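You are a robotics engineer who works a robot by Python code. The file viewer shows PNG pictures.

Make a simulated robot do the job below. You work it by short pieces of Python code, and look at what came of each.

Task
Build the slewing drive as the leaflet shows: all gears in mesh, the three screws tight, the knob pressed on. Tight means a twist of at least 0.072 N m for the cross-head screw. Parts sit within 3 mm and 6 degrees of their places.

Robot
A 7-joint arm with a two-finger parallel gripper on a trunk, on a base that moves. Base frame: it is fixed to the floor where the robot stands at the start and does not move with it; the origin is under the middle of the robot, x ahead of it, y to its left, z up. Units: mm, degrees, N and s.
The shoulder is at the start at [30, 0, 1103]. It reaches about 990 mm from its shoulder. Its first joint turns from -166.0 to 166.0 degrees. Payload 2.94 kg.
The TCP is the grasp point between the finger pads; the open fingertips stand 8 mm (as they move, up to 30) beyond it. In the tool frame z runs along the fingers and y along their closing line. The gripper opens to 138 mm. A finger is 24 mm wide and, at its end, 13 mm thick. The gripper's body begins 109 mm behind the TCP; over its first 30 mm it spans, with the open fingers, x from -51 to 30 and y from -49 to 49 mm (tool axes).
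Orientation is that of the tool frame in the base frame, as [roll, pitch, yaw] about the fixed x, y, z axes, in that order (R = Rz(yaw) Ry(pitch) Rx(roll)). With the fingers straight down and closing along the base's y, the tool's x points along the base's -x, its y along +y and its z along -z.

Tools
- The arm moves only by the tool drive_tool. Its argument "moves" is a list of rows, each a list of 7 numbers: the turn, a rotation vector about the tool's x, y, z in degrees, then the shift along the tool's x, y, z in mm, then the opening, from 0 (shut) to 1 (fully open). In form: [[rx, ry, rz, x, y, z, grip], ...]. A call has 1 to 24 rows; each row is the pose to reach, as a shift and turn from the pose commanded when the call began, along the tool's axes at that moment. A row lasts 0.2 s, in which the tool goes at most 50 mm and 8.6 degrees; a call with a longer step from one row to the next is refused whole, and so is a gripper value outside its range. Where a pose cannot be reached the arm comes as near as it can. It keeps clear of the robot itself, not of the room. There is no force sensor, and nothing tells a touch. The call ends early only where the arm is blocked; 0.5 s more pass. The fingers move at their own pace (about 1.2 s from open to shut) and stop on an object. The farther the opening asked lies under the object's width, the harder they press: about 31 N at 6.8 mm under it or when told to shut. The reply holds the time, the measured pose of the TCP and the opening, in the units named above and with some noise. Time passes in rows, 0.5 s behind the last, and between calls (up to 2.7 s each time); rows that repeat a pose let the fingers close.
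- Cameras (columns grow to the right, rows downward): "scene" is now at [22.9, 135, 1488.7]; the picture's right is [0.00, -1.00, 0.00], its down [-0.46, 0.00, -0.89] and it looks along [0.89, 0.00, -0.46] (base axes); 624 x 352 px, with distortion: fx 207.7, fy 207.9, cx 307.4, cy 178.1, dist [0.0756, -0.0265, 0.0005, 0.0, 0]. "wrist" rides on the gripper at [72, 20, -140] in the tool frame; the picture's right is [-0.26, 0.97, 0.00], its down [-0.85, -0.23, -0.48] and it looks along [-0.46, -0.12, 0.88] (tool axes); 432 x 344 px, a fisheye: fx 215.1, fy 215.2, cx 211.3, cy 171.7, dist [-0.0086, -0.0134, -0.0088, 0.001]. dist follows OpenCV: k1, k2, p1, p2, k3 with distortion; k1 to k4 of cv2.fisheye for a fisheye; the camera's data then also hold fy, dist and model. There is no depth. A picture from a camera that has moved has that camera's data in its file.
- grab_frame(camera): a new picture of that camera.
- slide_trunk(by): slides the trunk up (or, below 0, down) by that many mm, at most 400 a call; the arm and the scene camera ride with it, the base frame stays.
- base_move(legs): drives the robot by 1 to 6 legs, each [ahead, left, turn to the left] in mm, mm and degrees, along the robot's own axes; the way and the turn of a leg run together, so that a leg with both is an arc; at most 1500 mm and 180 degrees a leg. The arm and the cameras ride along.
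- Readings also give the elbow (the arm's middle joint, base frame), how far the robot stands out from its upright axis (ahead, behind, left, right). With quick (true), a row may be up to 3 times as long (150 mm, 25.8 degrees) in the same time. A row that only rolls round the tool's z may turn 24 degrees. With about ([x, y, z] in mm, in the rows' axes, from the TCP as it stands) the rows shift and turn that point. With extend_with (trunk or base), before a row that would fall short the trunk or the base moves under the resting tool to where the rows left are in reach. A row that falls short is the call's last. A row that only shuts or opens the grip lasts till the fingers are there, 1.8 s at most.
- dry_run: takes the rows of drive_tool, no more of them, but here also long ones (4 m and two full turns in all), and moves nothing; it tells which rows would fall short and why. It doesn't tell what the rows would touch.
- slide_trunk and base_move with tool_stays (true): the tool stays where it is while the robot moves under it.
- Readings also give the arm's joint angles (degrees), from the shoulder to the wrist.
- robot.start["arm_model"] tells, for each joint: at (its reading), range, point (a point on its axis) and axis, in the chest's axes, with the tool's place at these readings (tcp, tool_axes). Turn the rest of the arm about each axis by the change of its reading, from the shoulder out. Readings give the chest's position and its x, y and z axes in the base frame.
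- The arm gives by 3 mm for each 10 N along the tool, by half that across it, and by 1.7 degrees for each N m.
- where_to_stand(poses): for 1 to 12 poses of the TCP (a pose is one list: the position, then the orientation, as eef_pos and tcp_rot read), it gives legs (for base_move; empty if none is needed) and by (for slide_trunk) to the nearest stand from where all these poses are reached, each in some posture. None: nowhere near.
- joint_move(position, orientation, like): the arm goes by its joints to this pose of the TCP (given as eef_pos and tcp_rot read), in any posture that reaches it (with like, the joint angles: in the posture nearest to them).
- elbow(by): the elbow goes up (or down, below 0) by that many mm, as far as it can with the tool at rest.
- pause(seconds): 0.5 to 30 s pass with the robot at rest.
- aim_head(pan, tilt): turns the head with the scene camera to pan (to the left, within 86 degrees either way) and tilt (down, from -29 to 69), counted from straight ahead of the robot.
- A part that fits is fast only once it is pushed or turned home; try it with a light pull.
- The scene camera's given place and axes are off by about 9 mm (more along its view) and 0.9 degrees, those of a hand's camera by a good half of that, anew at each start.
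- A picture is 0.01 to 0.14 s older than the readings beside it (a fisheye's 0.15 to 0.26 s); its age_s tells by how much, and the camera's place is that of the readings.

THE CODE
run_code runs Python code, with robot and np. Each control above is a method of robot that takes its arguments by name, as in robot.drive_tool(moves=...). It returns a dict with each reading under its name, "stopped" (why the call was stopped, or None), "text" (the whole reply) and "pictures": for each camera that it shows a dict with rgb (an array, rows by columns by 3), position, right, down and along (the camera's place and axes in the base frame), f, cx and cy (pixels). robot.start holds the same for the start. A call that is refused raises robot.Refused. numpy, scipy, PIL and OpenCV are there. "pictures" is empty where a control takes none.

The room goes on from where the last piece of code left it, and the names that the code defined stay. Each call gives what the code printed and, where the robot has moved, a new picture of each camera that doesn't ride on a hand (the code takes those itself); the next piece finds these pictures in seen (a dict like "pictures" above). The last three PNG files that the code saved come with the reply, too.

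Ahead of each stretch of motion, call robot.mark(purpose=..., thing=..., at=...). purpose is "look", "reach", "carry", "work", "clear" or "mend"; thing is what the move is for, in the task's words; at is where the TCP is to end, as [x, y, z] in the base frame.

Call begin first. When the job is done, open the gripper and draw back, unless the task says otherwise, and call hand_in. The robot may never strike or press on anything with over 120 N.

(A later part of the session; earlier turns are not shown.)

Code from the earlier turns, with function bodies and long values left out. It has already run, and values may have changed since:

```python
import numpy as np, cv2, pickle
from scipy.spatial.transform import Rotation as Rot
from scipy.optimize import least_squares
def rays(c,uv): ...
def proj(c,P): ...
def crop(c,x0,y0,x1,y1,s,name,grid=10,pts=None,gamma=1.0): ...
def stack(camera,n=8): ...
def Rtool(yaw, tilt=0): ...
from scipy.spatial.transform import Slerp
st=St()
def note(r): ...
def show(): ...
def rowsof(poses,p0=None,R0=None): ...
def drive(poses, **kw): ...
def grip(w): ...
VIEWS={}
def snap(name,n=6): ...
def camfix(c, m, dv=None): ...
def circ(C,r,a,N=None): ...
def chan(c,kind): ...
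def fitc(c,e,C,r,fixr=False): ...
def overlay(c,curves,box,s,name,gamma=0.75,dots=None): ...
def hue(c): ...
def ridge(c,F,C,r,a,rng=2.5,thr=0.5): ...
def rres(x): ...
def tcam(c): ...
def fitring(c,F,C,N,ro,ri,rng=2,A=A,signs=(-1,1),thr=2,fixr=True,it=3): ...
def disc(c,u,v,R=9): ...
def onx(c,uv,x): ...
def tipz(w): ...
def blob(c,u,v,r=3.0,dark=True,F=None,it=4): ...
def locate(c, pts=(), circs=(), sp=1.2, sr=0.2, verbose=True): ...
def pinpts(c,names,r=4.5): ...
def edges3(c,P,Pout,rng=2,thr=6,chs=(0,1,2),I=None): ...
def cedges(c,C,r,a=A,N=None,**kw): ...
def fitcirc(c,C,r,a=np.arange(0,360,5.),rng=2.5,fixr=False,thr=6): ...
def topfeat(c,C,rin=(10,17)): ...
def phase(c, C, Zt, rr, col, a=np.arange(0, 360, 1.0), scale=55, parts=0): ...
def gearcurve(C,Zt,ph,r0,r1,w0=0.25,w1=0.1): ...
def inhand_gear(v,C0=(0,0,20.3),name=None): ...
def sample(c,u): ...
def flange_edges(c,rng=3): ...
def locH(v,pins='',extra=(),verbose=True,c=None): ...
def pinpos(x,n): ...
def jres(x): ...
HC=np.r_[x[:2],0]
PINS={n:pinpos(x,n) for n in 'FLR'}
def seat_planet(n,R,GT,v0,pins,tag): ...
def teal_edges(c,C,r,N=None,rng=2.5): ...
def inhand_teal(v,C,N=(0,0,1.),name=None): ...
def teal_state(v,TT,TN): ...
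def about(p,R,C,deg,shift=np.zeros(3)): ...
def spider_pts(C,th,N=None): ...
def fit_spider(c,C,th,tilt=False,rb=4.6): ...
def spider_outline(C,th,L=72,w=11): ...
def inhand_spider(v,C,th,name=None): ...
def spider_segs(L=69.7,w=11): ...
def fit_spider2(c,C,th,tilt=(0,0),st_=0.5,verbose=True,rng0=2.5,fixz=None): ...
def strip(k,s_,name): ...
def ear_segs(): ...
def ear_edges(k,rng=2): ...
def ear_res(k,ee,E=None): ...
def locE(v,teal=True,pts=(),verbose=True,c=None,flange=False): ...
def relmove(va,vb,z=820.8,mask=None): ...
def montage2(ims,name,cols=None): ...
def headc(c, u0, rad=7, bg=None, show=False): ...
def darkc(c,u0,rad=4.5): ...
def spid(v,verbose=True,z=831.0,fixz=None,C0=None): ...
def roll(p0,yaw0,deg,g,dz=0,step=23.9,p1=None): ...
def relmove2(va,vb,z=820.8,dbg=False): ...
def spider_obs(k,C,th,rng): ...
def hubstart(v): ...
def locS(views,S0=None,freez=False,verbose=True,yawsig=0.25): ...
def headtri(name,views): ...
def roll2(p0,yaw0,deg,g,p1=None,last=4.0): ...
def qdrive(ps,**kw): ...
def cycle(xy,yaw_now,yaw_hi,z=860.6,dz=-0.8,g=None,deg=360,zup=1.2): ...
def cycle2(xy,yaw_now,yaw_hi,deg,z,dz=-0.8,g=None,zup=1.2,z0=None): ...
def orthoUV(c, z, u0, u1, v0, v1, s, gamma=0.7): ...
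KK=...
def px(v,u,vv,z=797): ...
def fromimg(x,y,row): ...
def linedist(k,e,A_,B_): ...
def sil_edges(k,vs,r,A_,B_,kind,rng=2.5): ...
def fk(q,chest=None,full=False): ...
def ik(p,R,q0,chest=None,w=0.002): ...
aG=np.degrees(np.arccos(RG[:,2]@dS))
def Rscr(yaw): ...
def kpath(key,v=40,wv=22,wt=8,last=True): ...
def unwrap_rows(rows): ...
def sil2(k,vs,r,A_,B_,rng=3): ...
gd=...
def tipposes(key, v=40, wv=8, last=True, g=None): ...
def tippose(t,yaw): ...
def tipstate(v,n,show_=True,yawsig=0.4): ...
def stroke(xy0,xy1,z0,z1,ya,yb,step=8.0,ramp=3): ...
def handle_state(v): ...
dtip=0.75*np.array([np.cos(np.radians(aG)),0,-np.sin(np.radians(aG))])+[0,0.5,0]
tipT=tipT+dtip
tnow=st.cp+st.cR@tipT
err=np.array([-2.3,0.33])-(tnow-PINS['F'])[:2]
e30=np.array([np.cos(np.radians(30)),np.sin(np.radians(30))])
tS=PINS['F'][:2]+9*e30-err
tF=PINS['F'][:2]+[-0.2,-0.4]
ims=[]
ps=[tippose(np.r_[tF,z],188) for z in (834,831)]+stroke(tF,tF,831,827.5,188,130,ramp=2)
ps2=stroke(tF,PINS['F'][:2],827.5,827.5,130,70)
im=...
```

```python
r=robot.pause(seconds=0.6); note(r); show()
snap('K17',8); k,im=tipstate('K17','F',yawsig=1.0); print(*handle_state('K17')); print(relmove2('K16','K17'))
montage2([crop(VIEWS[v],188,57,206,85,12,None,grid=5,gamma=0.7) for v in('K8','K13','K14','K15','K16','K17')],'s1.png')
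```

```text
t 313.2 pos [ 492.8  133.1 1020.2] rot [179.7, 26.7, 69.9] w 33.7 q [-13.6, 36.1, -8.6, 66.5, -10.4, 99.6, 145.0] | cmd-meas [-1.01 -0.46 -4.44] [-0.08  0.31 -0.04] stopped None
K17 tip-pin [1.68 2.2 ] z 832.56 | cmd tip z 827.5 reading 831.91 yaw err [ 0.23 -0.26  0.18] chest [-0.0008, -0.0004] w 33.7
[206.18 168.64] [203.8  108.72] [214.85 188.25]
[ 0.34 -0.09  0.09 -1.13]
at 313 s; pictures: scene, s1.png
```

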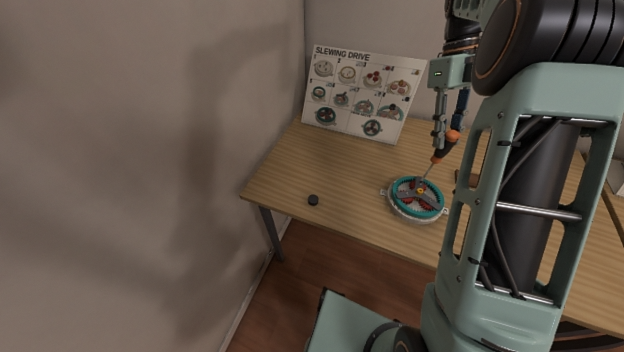

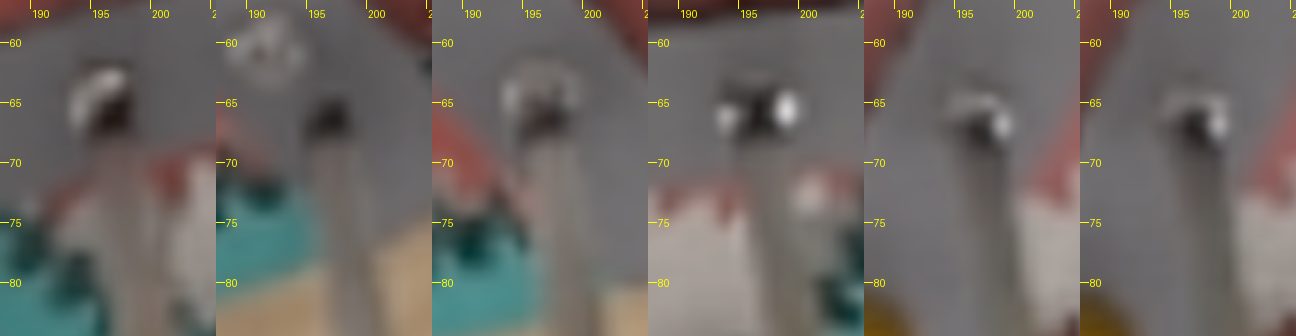

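```python
ex=np.array([np.cos(np.radians(aG)),0,-np.sin(np.radians(aG))]); ey=np.array([0,1.,0])
tnow=st.cp+st.cR@tipT
tipT=tipT-2.0*ex-0.5*ey
def rewind(xy0,xy1,ya,yb,zup=843,zh=837.5,step=16):
    n=int(np.ceil(abs(yb-ya)/step)); out=[tippose(np.r_[xy0,833],ya),tippose(np.r_[xy0,839],ya)]
    w=np.r_[0.5,np.ones(n-1),0.6,0.25]; ts=np.cumsum(w)/w.sum()
    for t in ts: out.append(tippose(np.r_[xy0+(xy1-xy0)*t,zup],ya+(yb-ya)*t))
    return out+[tippose(np.r_[xy1,z],yb) for z in (zup-3,zh)]
xy0=(st.cp+st.cR@tipT)[:2]
ps=rewind(xy0,PINS['F'][:2],70,340)
print(len(ps),robot.dry_run(moves=unwrap_rows(rowsof(ps)))['text'])
drive(ps,quick=True)
snap('K18',8); k,im=tipstate('K18','F',yawsig=0.6); print(*handle_state('K18'))
montage2([im,crop(k,186,55,208,80,18,None,grid=5,gamma=0.7)],'s1.png')
```

```text
23 every row is in reach
NOTE None ["joints allow a turn about the tool's z of: [340.0, -30.0]"]
t 318.1 pos [ 502.8  115.3 1025. ] rot [-179.5, 26.5, -19.8] w 33.7 q [6.2, 34.2, -7.5, 68.8, 20.0, 98.8, -144.9] | cmd-meas [ 0.23 -0.02  0.76] [-0.29  0.51  0.02] stopped None
K18 tip-pin [2.38 0.99] z 836.79 | cmd tip z 837.5 reading 836.64 yaw err [ 0.27 -0.53  0.13] chest [0.0, 0.0] w 33.7
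[206.14 167.58] [203.9  108.85] [214.44 184.8 ]
at 318 s; pictures: scene, s1.png
```

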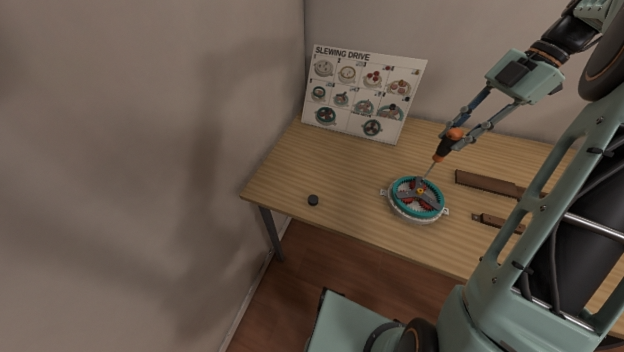

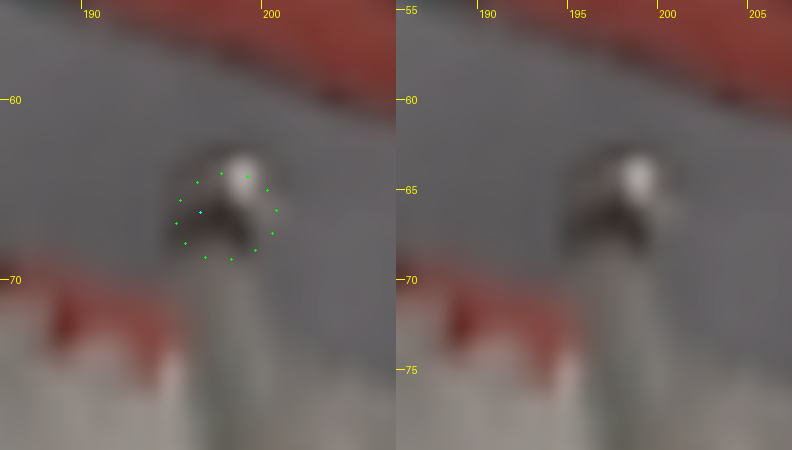

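```python
tipT=tipT+0.3*ex+0.7*ey
tnow=st.cp+st.cR@tipT; tF=tnow[:2]+[-2.7,-0.3]; print(tF-PINS['F'][:2])
drive([tippose(np.r_[tF,837.2],340),tippose(np.r_[tF,836.8],340)])
snap('K19',8); k,im=tipstate('K19','F',yawsig=0.6)
montage2([im,crop(k,186,55,208,80,18,None,grid=5,gamma=0.7)],'s1.png')
```

```text
[-2.66 -1.06]
NOTE None ["joints allow a turn about the tool's z of: [340.0, -30.0]"]
t 318.6 pos [ 500.4  114.  1024. ] rot [-179.4, 26.5, -19.8] w 33.7 q [6.1, 33.6, -7.5, 69.7, 20.0, 98.4, -144.9] | cmd-meas [-0.07  0.98  1.06] [-0.37  0.54  0.07] stopped None
K19 tip-pin [ 0.84 -0.27] z 835.77 | cmd tip z 836.8 reading 835.64 yaw err [ 0.38 -0.54  0.07] chest [-0.0001, 0.0] w 33.7
at 319 s; pictures: scene, s1.png
```

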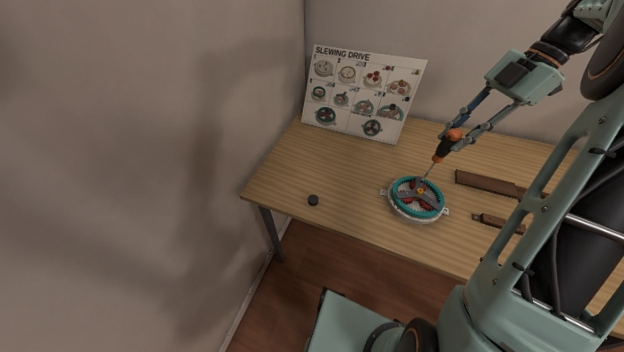

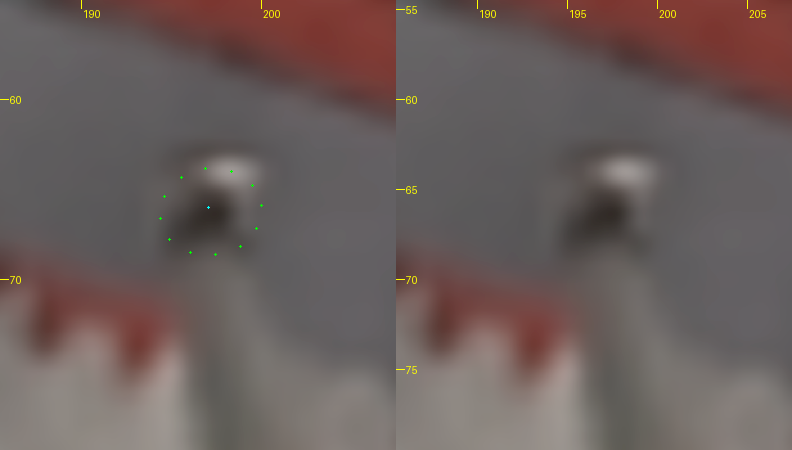

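```python
OFFY=np.array([70,130,200,280,340.]); OFFX=np.array([[-1.5,-1.8],[0,-0.5],[0,-0.3],[-0.9,-0.2],[-3.2,-0.9]])
def offs(y): return np.array([np.interp(y,OFFY,OFFX[:,j]) for j in range(2)])
def stroke2(n,z,ya,yb,step=8.3,z0=None,d0=np.zeros(2),last=2.0):
    m=int(np.ceil((abs(yb-ya)-last)/step)); a=np.r_[np.linspace(0,abs(yb-ya)-last,m+1)[1:],abs(yb-ya)]/abs(yb-ya); z0=z if z0 is None else z0
    return [tippose(np.r_[PINS[n][:2]+offs(ya+(yb-ya)*t)+d0*(1-t),z0+(z-z0)*min(1,(i+1)/3)],ya+(yb-ya)*t) for i,t in enumerate(a)]
ims=[]
t1=PINS['F'][:2]+offs(340)
ps=[tippose(np.r_[t1,z],340) for z in (834,831)]+stroke2('F',828.3,340,205,z0=831)
for v,pp in (('K20',ps),('K21',stroke2('F',828.3,205,70))):
    drive(pp); snap(v,8); k,im=tipstate(v,'F',yawsig=1.5); ims.append(im); hs=handle_state(v); print(*hs)
    if abs(hs[0][0]-206.2)>1.5: break
montage2(ims,'s1.png')
montage2([crop(VIEWS[v],160,0,280,210,4.5,None,grid=10,gamma=0.7) for v in('K19','K20','K21') if v in VIEWS],'s0.png')
```

```text
NOTE None ["joints allow a turn about the tool's z of: [160.0, -180.0]"]
t 323.2 pos [ 476.4  112.3 1018.4] rot [-179.9, 27.4, -154.3] w 29.6 q [-6.9, -2.9, -6.1, 121.1, -3.9, 34.5, 6.8] | cmd-meas [-0.92 -0.45 -1.84] [-0.14  0.51 -0.65] stopped None
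K20 tip-pin [-0.   -0.22] z 830.11 | cmd tip z 828.3 reading 830.28 yaw err [ 0.15 -0.52  0.67] chest [-0.0003, -0.0002] w 29.6
[205.78 168.98] [202.79 107.78] [212.95 185.2 ]
NOTE None ["joints allow a turn about the tool's z of: [30.0, -340.0]"]
t 327.8 pos [ 491.9  132.8 1017.3] rot [179.9, 26.7, 69.8] w 21.8 q [-15.5, 36.3, -12.2, 67.2, -8.4, 98.7, 143.8] | cmd-meas [-1.22 -0.29 -0.74] [-0.14  0.15  0.15] stopped None
K21 tip-pin [0.06 0.35] z 828.21 | cmd tip z 828.3 reading 829.0 yaw err [ 0.42 -0.14 -0.33] chest [0.0, 0.0] w 21.8
[205.4  168.03] [205.31 105.18] [214.86 189.31]
at 328 s; pictures: scene, s1.png, s0.png
```

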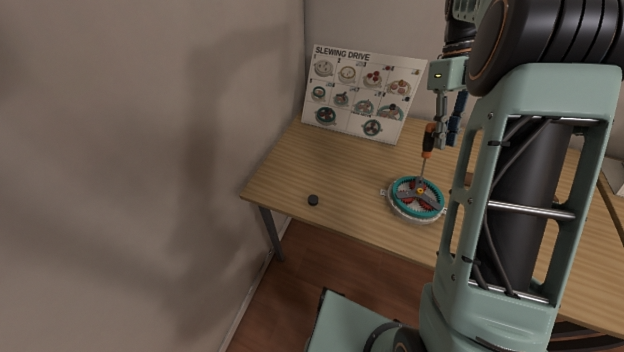

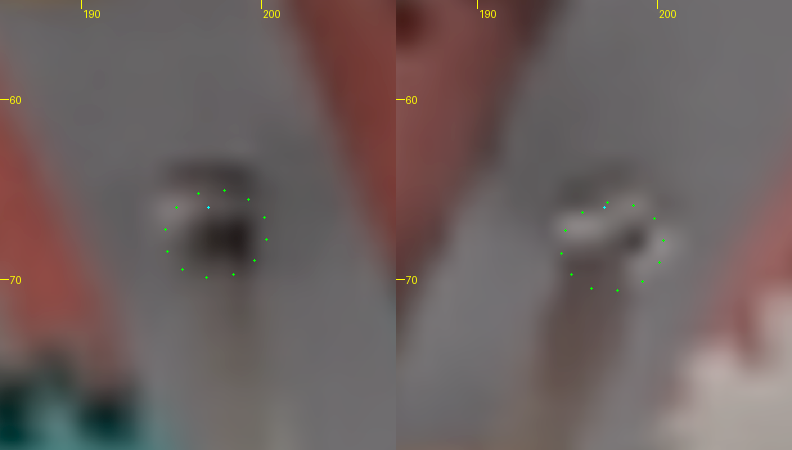

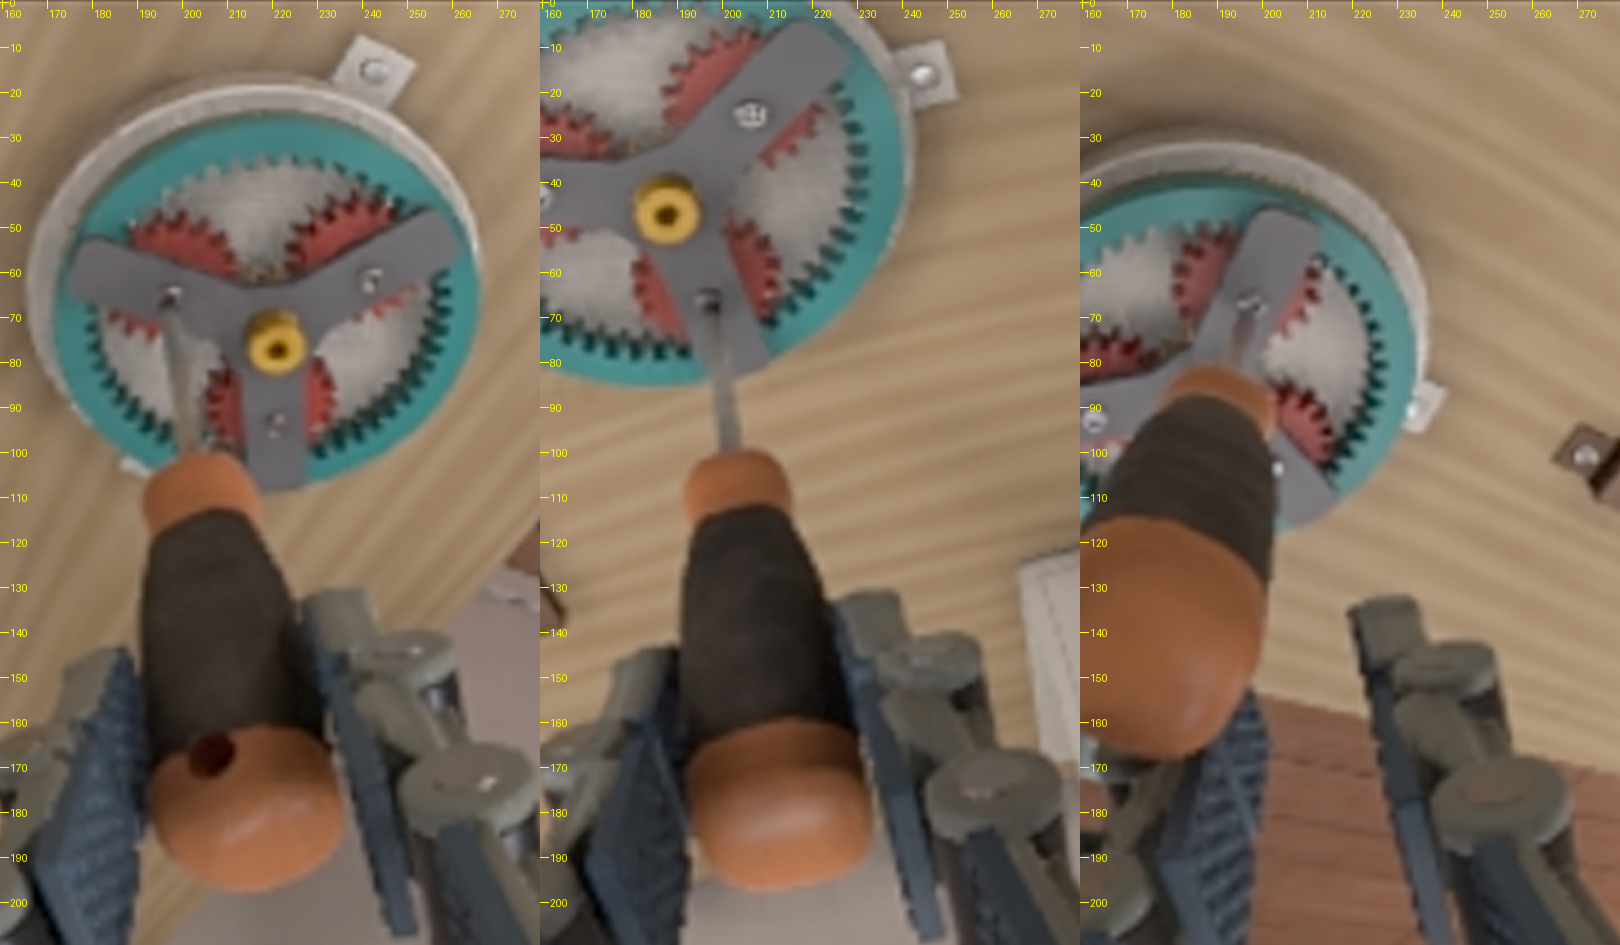

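```python
c=snap('K22',8); K,S_=locS(['K22'],yawsig=1); k=K[0]; KK['K22']=k
crop(k,100,30,300,260,4.5,'s0.png',grid=10,gamma=0.7)
sc=stack('scene',10); SCN={'K22':sc}; crop(sc,385,60,475,215,7,'s1.png',grid=10,gamma=0.7)
print(st.r['text'])
```

```text
spider [  0.69   2.59 831.3 ] th 30.19 grow 1.58 teal [-1.46 -1.31]
   K22 tool [ 491.89  133.07 1016.62] -cmd [1.2  0.56 0.06] dv [-0.01  0.27 -0.68  0.32  0.01 -0.21] n 5 83 54 50
t: 327.8
eef_pos: [491.9, 132.8, 1017.3]
tcp_rot: [179.9, 26.7, 69.8]
grip_width: 21.8
joint angles: [-15.5, 36.3, -12.2, 67.2, -8.4, 98.7, 143.8]
elbow: [241.6, 54.1, 1305.3]
joints allow a turn about the tool's z of: [30.0, -340.0]
trunk travel left (down, up): [-253.0, 200.0]
robot x, y, heading: [42.0, -121.8, 28.8]
stands out: [660.0, 283.0, 283.0, 283.0]
chest position: [41.6, -126.0, 1032.9]
chest axes: [[0.8739, 0.4861, 0.0], [-0.4861, 0.8739, 0.0], [0.0, 0.0, 1.0]]
head pan, tilt: [22.0, 51.9]
at 328 s; pictures: s0.png, s1.png
```

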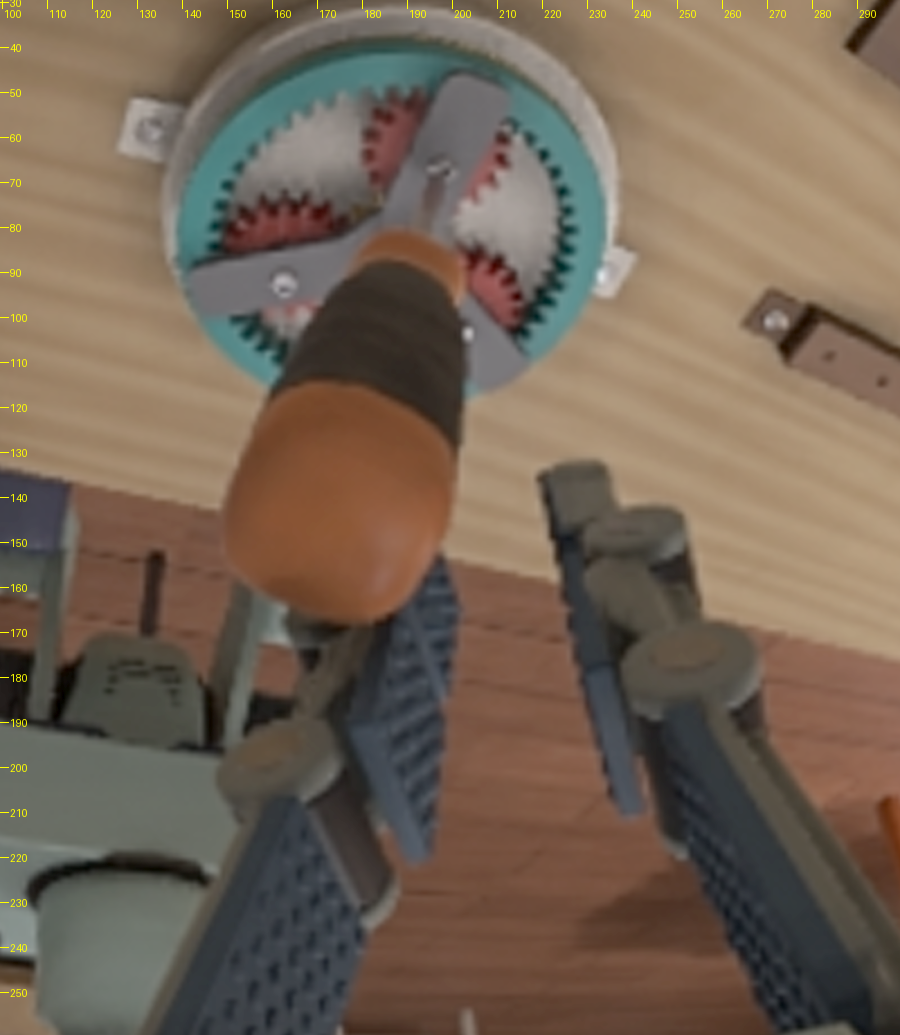

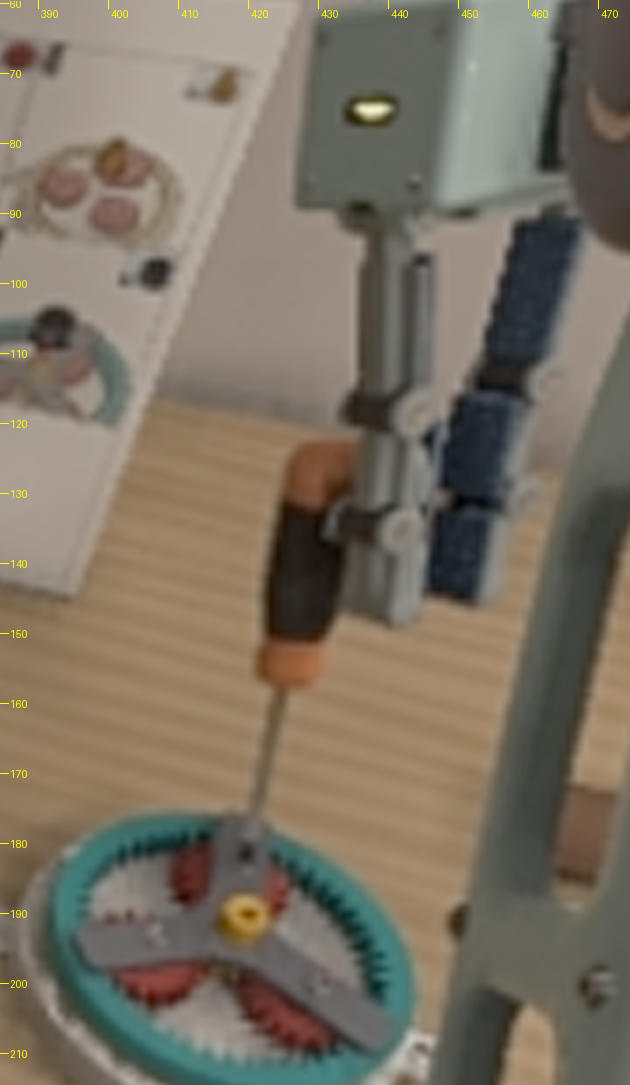

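```python
k=KK['K22']; tip0=np.r_[PINS['F'][:2],832.6]
print(np.abs(VIEWS['K21']['rgb'].astype(float)-VIEWS['K22']['rgb']).mean(), sc.get('age_s'))
# handle profile: (distance from tip, radius)
PROF=[(101,10),(106,13),(127,13),(140,15),(150,15.7),(188,15.7),(194,14),(199,10),(202,4)]
def hcurves(t,d): return np.concatenate([circ(t+d*s,r,np.arange(0,360,8.),d) for s,r in PROF])
ray=rays(k,[(175.0,141.0)])[0]; o=k['position']-tip0
for Lc in (188,192):
    b=o@ray; t=-b-np.sqrt(b*b-(o@o-Lc**2)); P_=k['position']+ray*t; d=(P_-tip0)/Lc
    print(P_,d,'tilt',np.degrees(np.arccos(d[2])),'heading',np.degrees(np.arctan2(d[1],d[0])),'in tool',k['tR'].T@(P_-k['tp']))
overlay(k,[hcurves(tip0,d),np.array([tip0+d*s for s in range(0,100,4)])],(130,50,250,190),7,'s0.png')
# scene camera, corrected on the housing
def scfix(sc,obs):
    def res(x):
        c=camfix(sc,np.zeros(6),x); return np.r_[x/np.array([6]*3+[.6]*3),np.concatenate([(proj(c,P)[0]-np.array(u))/0.4 for P,u in obs])]
    S=least_squares(res,np.zeros(6)); print(S.x,S.fun[6:]); return camfix(sc,np.zeros(6),S.x)
s2=scfix(sc,[(np.r_[HC[:2],843.5],(419.9,190.2)),(np.r_[PINS['L'][:2],834.5],(406.7,192.8)),(np.r_[PINS['R'][:2],834.5],(430.4,200.4))])
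fing=np.array([k['tp']+k['tR']@np.array([x,y,z]) for x in(-12,12) for y in(-11,11) for z in np.arange(-20,30.1,3)])
overlay(s2,[hcurves(tip0,d)[::3],np.array([tip0+d*s for s in range(0,100,4)]),fing],(395,105,465,205),10,'s1.png')
```

```text
0.8017648219925352 0.045
[ 487.75  167.34 1014.48] [-0.    0.25  0.97] tilt 14.657368280353214 heading 90.84130464235643 in tool [ 28.45 -15.8  -11.72]
[ 490.    169.99 1017.91] [0.01 0.26 0.97] tilt 15.168643405147247 heading 88.22861881928456 in tool [ 29.85 -14.61 -16.25]
[ 0.25  3.37 -2.54  0.19  0.12  0.55] [ 0.16 -0.13  0.45  1.18 -0.64 -1.03]
at 328 s; pictures: s0.png, s1.png
```

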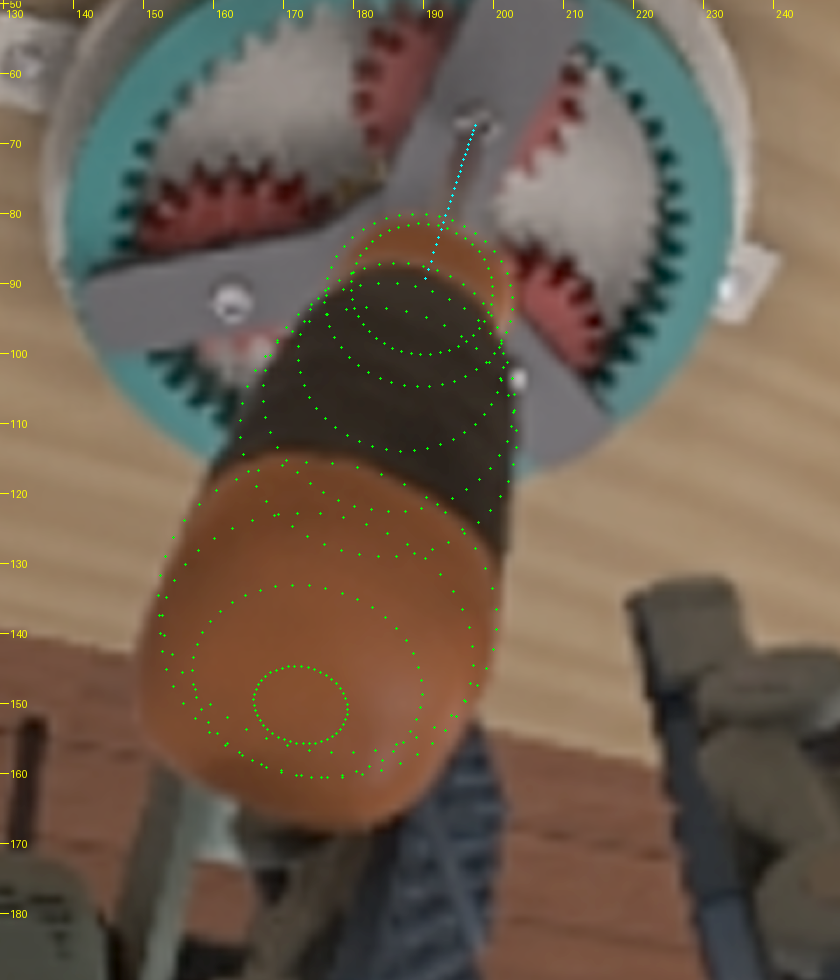

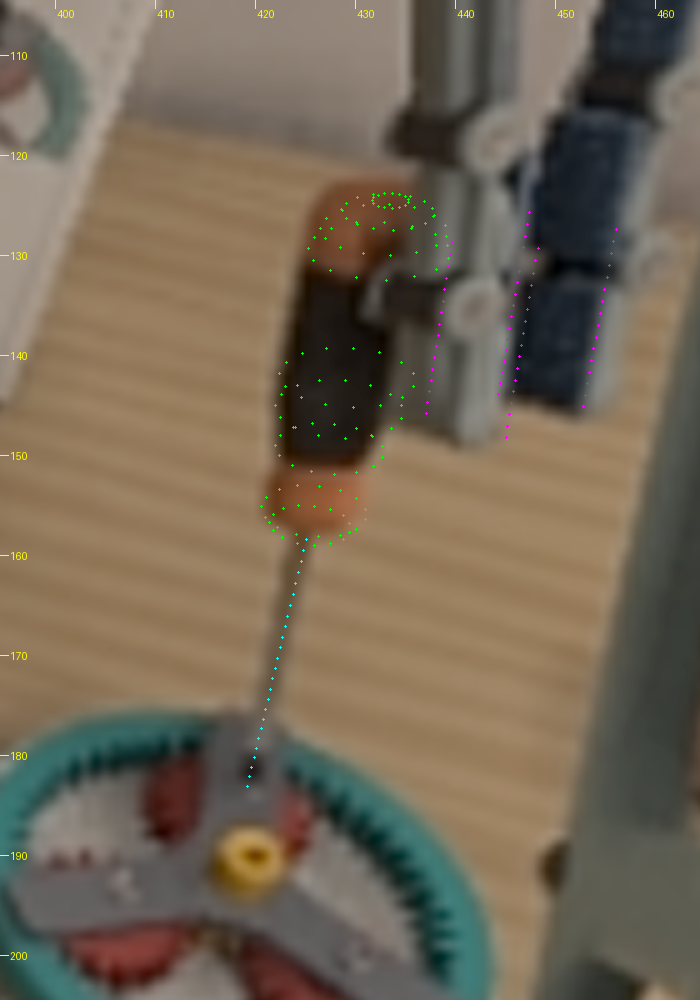

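```python
dL=np.array([0.004,0.257,0.966]); dL/=np.linalg.norm(dL); hL=np.degrees(np.arctan2(dL[1],dL[0])); tL=np.degrees(np.arccos(dL[2]))
a2=15.0; Rn=Rtool(hL,-(tL+a2)); pn=tip0+dL*168-Rn@np.array([0,0,10.]); print(pn,hL,tL,Rn.T@(-dL))
dcam=k['tp']-st.cp; print('true-cmd',dcam)
p0,R0=st.cp.copy(),st.cR.copy(); gW=grip(78)
def clear(p,R,w):
    H=np.array([tip0+dL*s for s in np.arange(110,190,3.)]); Q=(H-p)@R; out=[]
    for sg in(-1,1):
        lo=np.array([-14,w/2,-70]); hi=np.array([14,w/2+22,30]); q=Q*[1,sg,1]
        out.append(np.linalg.norm(np.maximum(0,np.maximum(lo-q,q-hi)),axis=1).min()-17)
    return np.round(out,1)
sl=Slerp([0,1],Rot.from_matrix([R0,Rn])); Ri=lambda t:sl([t]).as_matrix()[0]
back=pn+Rn@np.array([-42,0,-3.])
ps=[(p0+R0@np.array([-7,0,0.]),R0,gd),(p0+R0@np.array([-12,-4,0.]),Ri(0.3),gW),((p0+R0@np.array([-12,-4,0.])+back)/2,Ri(0.65),gW),(back,Rn,gW),(pn+Rn@np.array([-32,0,-2.]),Rn,gW),(pn+Rn@np.array([-16,0,-1.]),Rn,gW),(pn+Rn@np.array([-4,0,0.]),Rn,gW),(pn,Rn,gW)]
print(clear(p0+dcam,R0,22))
for (p,R,g),w in zip(ps,(22,30,52,74,78,78,78,78)): print(p,clear(p+dcam,R,w),clear(p+dcam,R,max(22,w-35)),clear(p+dcam,R,78))
print(robot.dry_run(moves=rowsof(ps))['text'])
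```

```text
[ 489.2   167.95 1003.62] 89.10830889247812 14.899911393209742 [ 0.26 -0.    0.97]
true-cmd [1.2  0.56 0.06]
[-1.4 12.9]
[ 488.55  126.64 1019.73] [ 5.6 17.1] [ 5.6 17.1] [16.3 41.1]
[ 483.27  123.82 1021.99] [12.5 18.2] [11.6 16. ] [26.2 36.3]
[ 485.96  128.43 1024.57] [17.  21.5] [ 9.4 11.9] [26.8 32.1]
[ 488.66  133.04 1027.16] [25.2 27.3] [11.9 13.5] [26.9 29. ]
[ 488.78  141.21 1021.31] [22.8 25. ] [6.8 8.8] [22.8 25. ]
[ 488.99  154.58 1012.46] [20.8 23.2] [3.3 5.7] [20.8 23.2]
[ 489.15  164.49 1005.61] [20.8 23.2] [3.3 5.7] [20.8 23.2]
[ 489.2   167.95 1003.62] [20.8 23.2] [3.3 5.7] [20.8 23.2]
every row is in reach
at 328 s; pictures: scene
```

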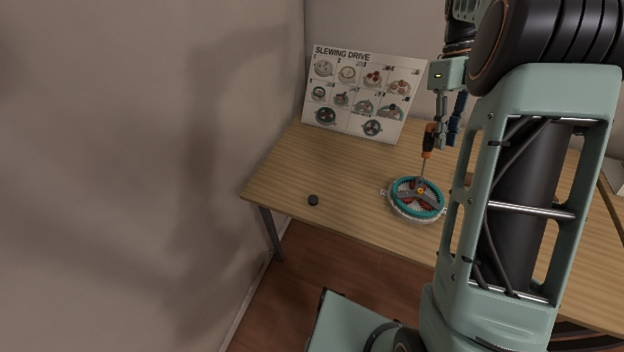

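```python
robot.mark(purpose='mend',thing='screwdriver (grip anew)',at=[float(a) for a in pn])
gW=grip(72)
ps=[(p,R,(gW if g>0.5 else g)) for p,R,g in ps]
ps[-1]=(pn-[0.8,0.3,0],Rn,gW); ps[-2]=(ps[-2][0]-[0.8,0.3,0],Rn,gW)
drive(ps)
c=snap('K23',8); K,S_=locS(['K23'],yawsig=0.6); k=K[0]; KK['K23']=k
overlay(k,[hcurves(tip0,dL),np.array([tip0+dL*s for s in range(0,100,4)])],(130,50,300,240),5,'s0.png')
```

```text
NOTE None ["joints allow a turn about the tool's z of: [40.0, -330.0]"]
t 329.8 pos [ 488.8  168.6 1003.1] rot [179.6, 29.8, 88.8] w 71.5 q [-20.9, 37.3, -9.5, 68.5, -16.1, 95.0, 134.0] | cmd-meas [-0.4  -0.95  0.52] [-0.09  0.35  0.11] stopped None
spider [  0.18   2.08 831.3 ] th 30.57 grow 0.25 teal [-1.42 -1.2 ]
   K23 tool [ 488.52  169.19 1002.86] -cmd [ 0.12  1.54 -0.76] dv [-0.28  0.59 -0.24  0.08  0.13 -0.11] n 3 109 59 45
at 330 s; pictures: scene, s0.png
```

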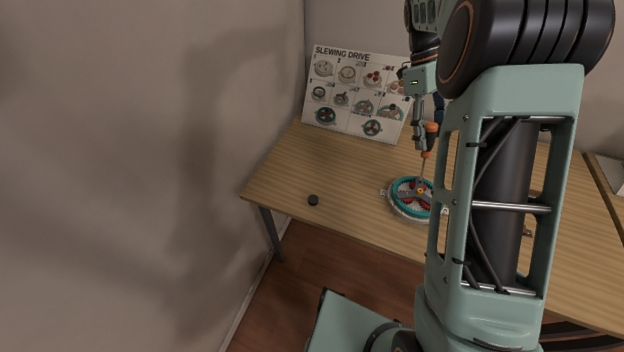

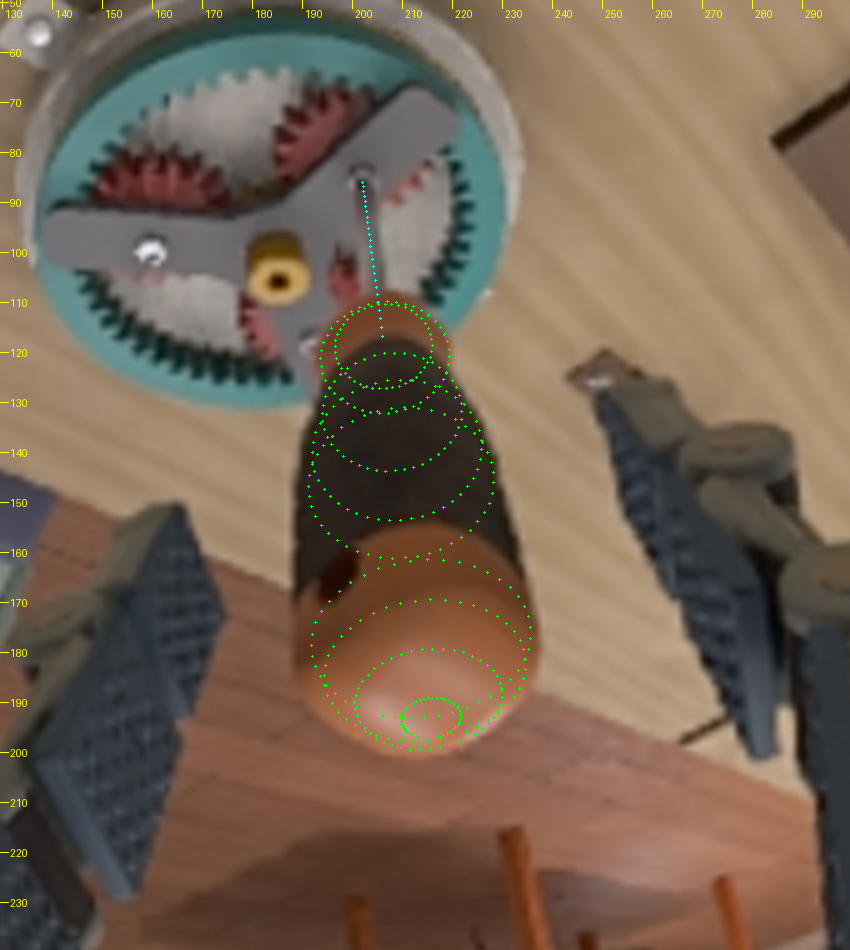

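```python
pc,Rc=st.cp.copy(),st.cR.copy()
C_=tip0+dL*168+Rc@np.array([1.5,0,0])
dcam=k['tp']-st.cp
def pose_round(deg):
    R=Rot.from_rotvec(dL*np.radians(deg)).as_matrix()@Rn
    return C_-R@np.array([0,0,10.])-dcam*0.7,R
ps=[(*pose_round(d_),grip(w_)) for d_,w_ in((6,70),(14,62),(21,54),(26,50),(27,50))]
drive(ps)
c=snap('K24',8); K,S_=locS(['K24'],yawsig=0.8); k=K[0]; KK['K24']=k
tc=tcam(c); dT2=np.array([np.sin(np.radians(15)),0,np.cos(np.radians(15))]); tT=np.array([0,0,10.])+168*dT2
overlay(tc,[hcurves(tT,-dT2),np.array([tT-dT2*s for s in range(0,100,4)])],(130,50,300,240),5,'s0.png')
```

```text
NOTE None ["joints allow a turn about the tool's z of: [120.0, -310.0]"]
t 331.2 pos [ 488.5  168.5 1002.9] rot [-172.7, 28.2, 118.6] w 49.3 q [-20.5, 32.4, -5.1, 76.2, -21.8, 87.7, 112.1] | cmd-meas [-0.55 -0.58  0.57] [-0.07  0.27  0.18] stopped None
spider [  0.33   1.14 831.3 ] th 30.34 grow 0.04 teal [-0.87 -1.07]
   K24 tool [ 488.1   169.25 1003.73] -cmd [0.15 1.33 0.26] dv [-0.4   0.75  0.83  0.44  0.18  0.21] n 3 111 57 63
at 331 s; pictures: scene, s0.png
```

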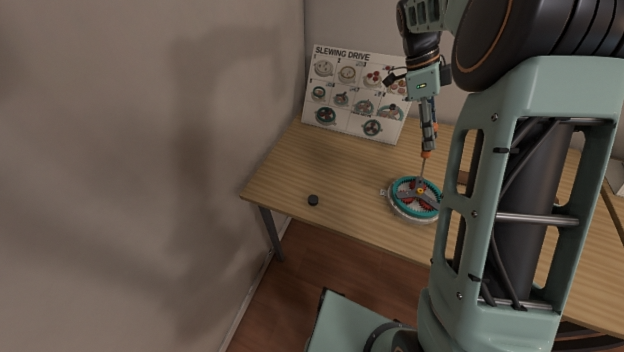

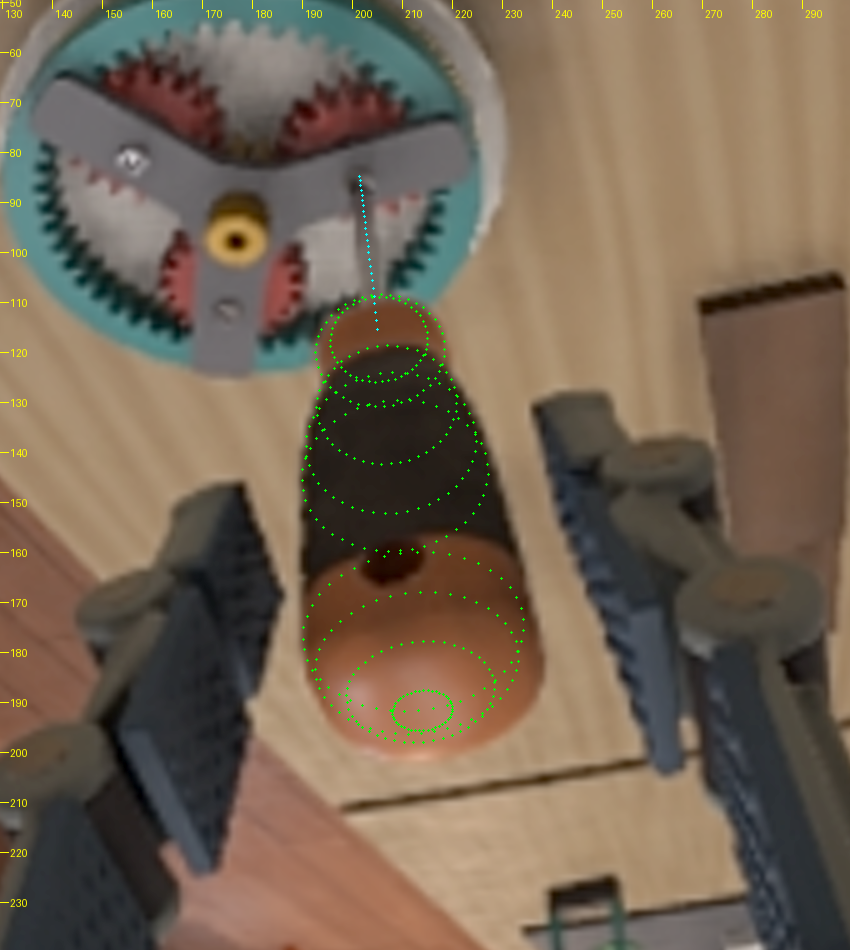

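```python
gd=grip(21)
drive([(st.cp+st.cR@np.array([0,0.8,0]),st.cR,gd),(st.cp+st.cR@np.array([0,0.8,0]),st.cR,gd)]); print(st.r['chest axes'][2])
c=snap('K25',8); K,S_=locS(['K25'],yawsig=0.8); k=K[0]; KK['K25']=k
tc=tcam(c); tnew=k['tR'].T@(tip0-k['tp']); print('tip in tool',tnew,proj(tc,tnew))
tn24=KK['K24']['tR'].T@(tip0-KK['K24']['tp']); print(tn24)
dT2=(tnew-[0,0,10.]); print(np.linalg.norm(dT2)); dT2/=np.linalg.norm(dT2); print(np.degrees(np.arctan2(dT2[0],dT2[2])))
overlay(tc,[hcurves(tnew,-dT2),np.array([tnew-dT2*s for s in range(0,100,4)])],(150,60,280,220),6,'s0.png')
```

```text
NOTE None ["joints allow a turn about the tool's z of: [120.0, -310.0]"]
t 332.2 pos [ 488.6  168.2 1003.1] rot [-172.7, 28.1, 119.0] w 31.5 q [-20.4, 32.3, -5.1, 76.3, -21.7, 87.6, 111.8] | cmd-meas [0.07 0.06 0.28] [-0.15  0.22 -0.22] stopped None
[0.0, -0.0002, 1.0]
spider [  0.31   1.15 831.3 ] th 30.36 grow 0.04 teal [-0.8  -0.99]
   K25 tool [ 488.52  169.16 1003.75] -cmd [-0.15  0.9   0.37] dv [-0.08  0.96  0.65  0.42  0.35  0.04] n 3 111 61 69
tip in tool [ 40.96  -1.71 173.35] [[200.84  86.6 ]]
[ 41.09  -1.69 173.33]
168.41532593486355
14.076617650138642
at 332 s; pictures: scene, s0.png
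```

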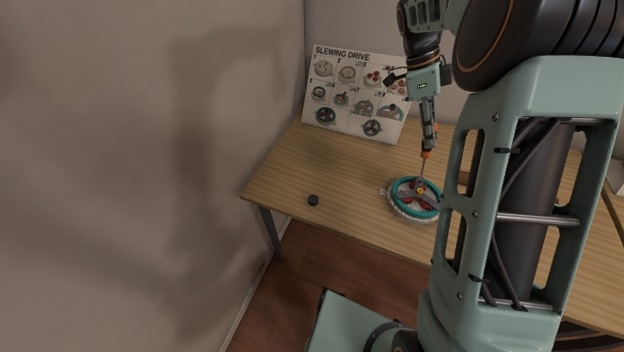

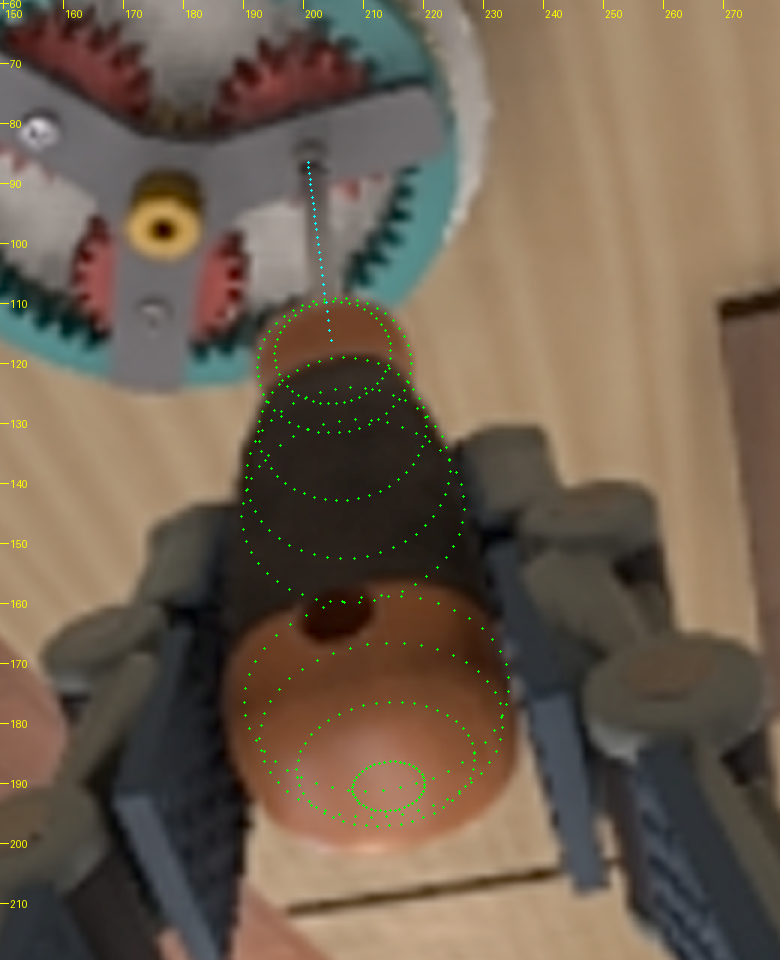

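```python
tipT=tnew.copy(); aG=14.1; dT=dT2
ex=np.array([np.cos(np.radians(aG)),0,-np.sin(np.radians(aG))])
t0=st.cp+st.cR@tipT; Ru=Rtool(120,-aG); sl=Slerp([0,1],Rot.from_matrix([st.cR,Ru]))
ps=[]
for t,dz in((0.3,0.5),(0.65,2),(1,7)):
    R=sl([t]).as_matrix()[0]; ps.append((t0+[0,0,dz]-R@tipT,R,gd))
YL=335
pp=tipposes([(t0+[0,0,7],120,-aG),(t0+[-5,4,19],135,-aG),(np.r_[456,128,853],230,-aG),(np.r_[PINS['L'][:2],852],YL,-aG)],v=30,wv=18,last=False)
ps+=pp+[tippose(np.r_[PINS['L'][:2],z],YL) for z in (849,845,843)]
print(len(ps),robot.dry_run(moves=unwrap_rows(rowsof(ps)))['text'])
robot.mark(purpose='carry',thing='screwdriver',at=[float(a) for a in ps[-1][0]])
drive(ps,quick=True)
def tipstate(v,n,yawsig=0.6):
    K,S_=locS([v],verbose=False,yawsig=yawsig); k=K[0]; tip=k['tp']+k['tR']@tipT
    c=VIEWS[v]; print(v,'tip-pin',(tip-PINS[n])[:2],'z',round(tip[2],2),'| cmd',((c['cp']+c['cR']@tipT)-np.r_[PINS[n][:2],0]),'rot err',np.degrees(Rot.from_matrix(k['tR']@c['cR'].T).as_rotvec()),'chest',st.r['chest axes'][2][:2],'w',c['w'])
    return k,overlay(k,[circ(np.r_[PINS[n][:2],834.6],4,np.arange(0,360,30.)),[tip]],(190,75,212,100),18,None,gamma=0.7)
snap('K26',8); k,im=tipstate('K26','L')
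montage2([im,crop(k,190,75,212,100,18,None,grid=5,gamma=0.7)],'s1.png')
crop(k,130,20,280,220,5,'s0.png',gamma=0.7)
```

```text
18 every row is in reach
NOTE None ["joints allow a turn about the tool's z of: [310.0, -40.0]"]
t 336.1 pos [ 424.5  117.8 1020.1] rot [-179.7, 14.0, -25.2] w 31.5 q [9.8, 14.3, 7.4, 96.1, 9.6, 78.4, -130.8] | cmd-meas [ 0.54 -0.7   1.01] [-0.22  0.21  0.27] stopped None
K26 tip-pin [1.82 1.12] z 843.58 | cmd [  0.   0. 843.] rot err [ 0.26  0.22 -0.32] chest [0.0, 0.0] w 31.5
at 336 s; pictures: scene, s1.png, s0.png
```

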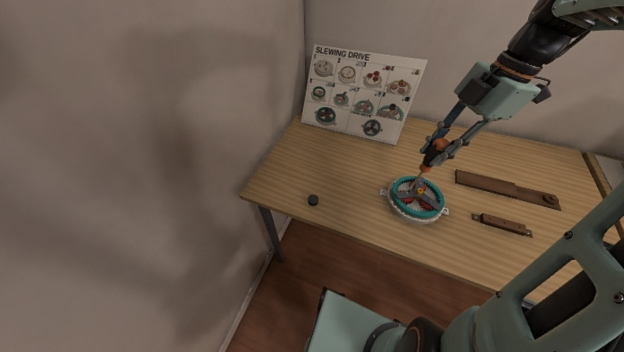

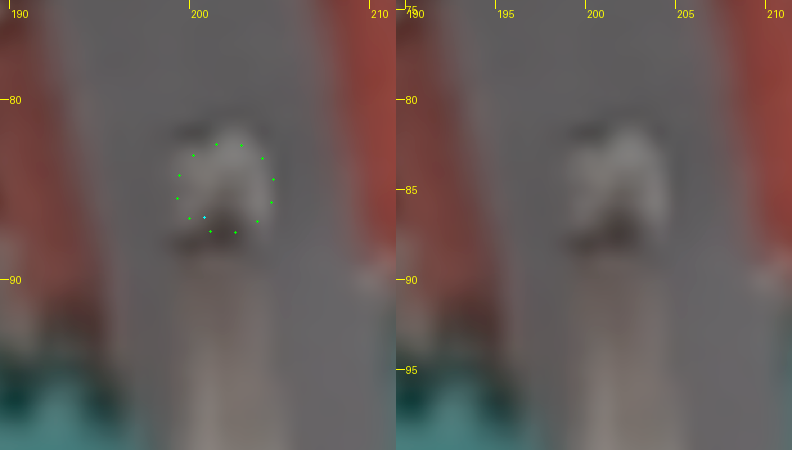

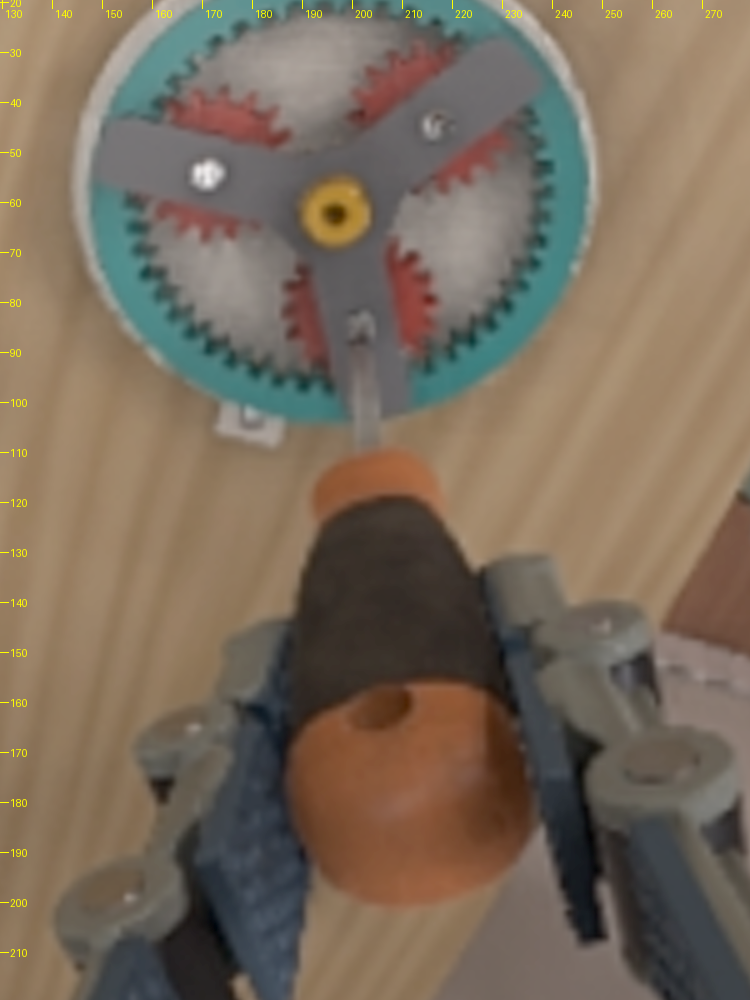

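```python
def hole_pos(v):
    I=VIEWS[v]['rgb'].astype(np.float32); R_=np.log(I[...,0]+3)
    # ring of orange round a dark spot: lower half ring minus the middle
    best=[]; yy,xx=np.mgrid[-9:10,-10:11]; rr=np.hypot(xx/1.25,yy)
    inner=(rr<2.6); ring=(rr>5.6)&(rr<7.5)&(yy>=1)
    a=cv2.filter2D(R_,-1,inner.astype(np.float32)/inner.sum()); 
    parts=[ring&(xx<-3),ring&(np.abs(xx)<=3),ring&(xx>3)]
    b=np.min([cv2.filter2D(R_,-1,m.astype(np.float32)/m.sum()) for m in parts],0)
    sat=cv2.filter2D((I[...,0]-I[...,2])/(I[...,0]+3),-1,inner.astype(np.float32)/inner.sum())
    sc_=cv2.GaussianBlur((b-a)*(sat>0.35),(0,0),0.8)[154:176,186:236]; j,i=np.unravel_index(sc_.argmax(),sc_.shape)
    w=np.clip(sc_-0.7*sc_.max(),0,None); y2,x2=np.mgrid[154:176,186:236]; w*=np.hypot(x2-186-i,y2-154-j)<5
    return np.array([(w*x2).sum(),(w*y2).sum()])/w.sum(),round(float(sc_.max()),2)
for v in ('K8','K9','K10','K11','K15','K16','K18','K20','K23','K24','K25','K26'): print(v,*hole_pos(v))
tnow=st.cp+st.cR@tipT
tipT=tipT+0.6*ey
tL=(st.cp+st.cR@tipT)[:2]+[-1.8,-0.7]
drive([tippose(np.r_[tL,z],YL) for z in (840.5,837.5,836.3,836)])
snap('K27',8); k,im=tipstate('K27','L')
montage2([im,crop(k,190,75,212,100,18,None,grid=5,gamma=0.7)],'s1.png')
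```

```text
K8 [228.89 161.31] 1.23
K9 [228.63 163.41] 0.72
K10 [228.16 162.67] 1.07
K11 [228.18 162.07] 1.18
K15 [227.87 161.77] 1.14
K16 [227.35 160.89] 1.07
K18 [227.17 160.36] 1.12
K20 [224.83 159.7 ] 0.79
K23 [195.17 165.55] 1.05
K24 [207.21 162.95] 1.15
K25 [204.86 162.97] 1.12
K26 [206.05 162.49] 0.46
NOTE None ["joints allow a turn about the tool's z of: [310.0, -40.0]"]
t 337.1 pos [ 423.8  116.8 1013.3] rot [-179.6, 14.0, -25.3] w 31.5 q [9.8, 14.4, 7.4, 97.3, 9.7, 77.1, -131.0] | cmd-meas [-0.56 -0.4   0.81] [-0.31  0.26  0.4 ] stopped None
K27 tip-pin [ 0.11 -0.52] z 836.22 | cmd [ -2.05  -1.24 836.  ] rot err [ 0.32  0.04 -0.31] chest [0.0001, 0.0001] w 31.5
at 337 s; pictures: scene, s1.png
```

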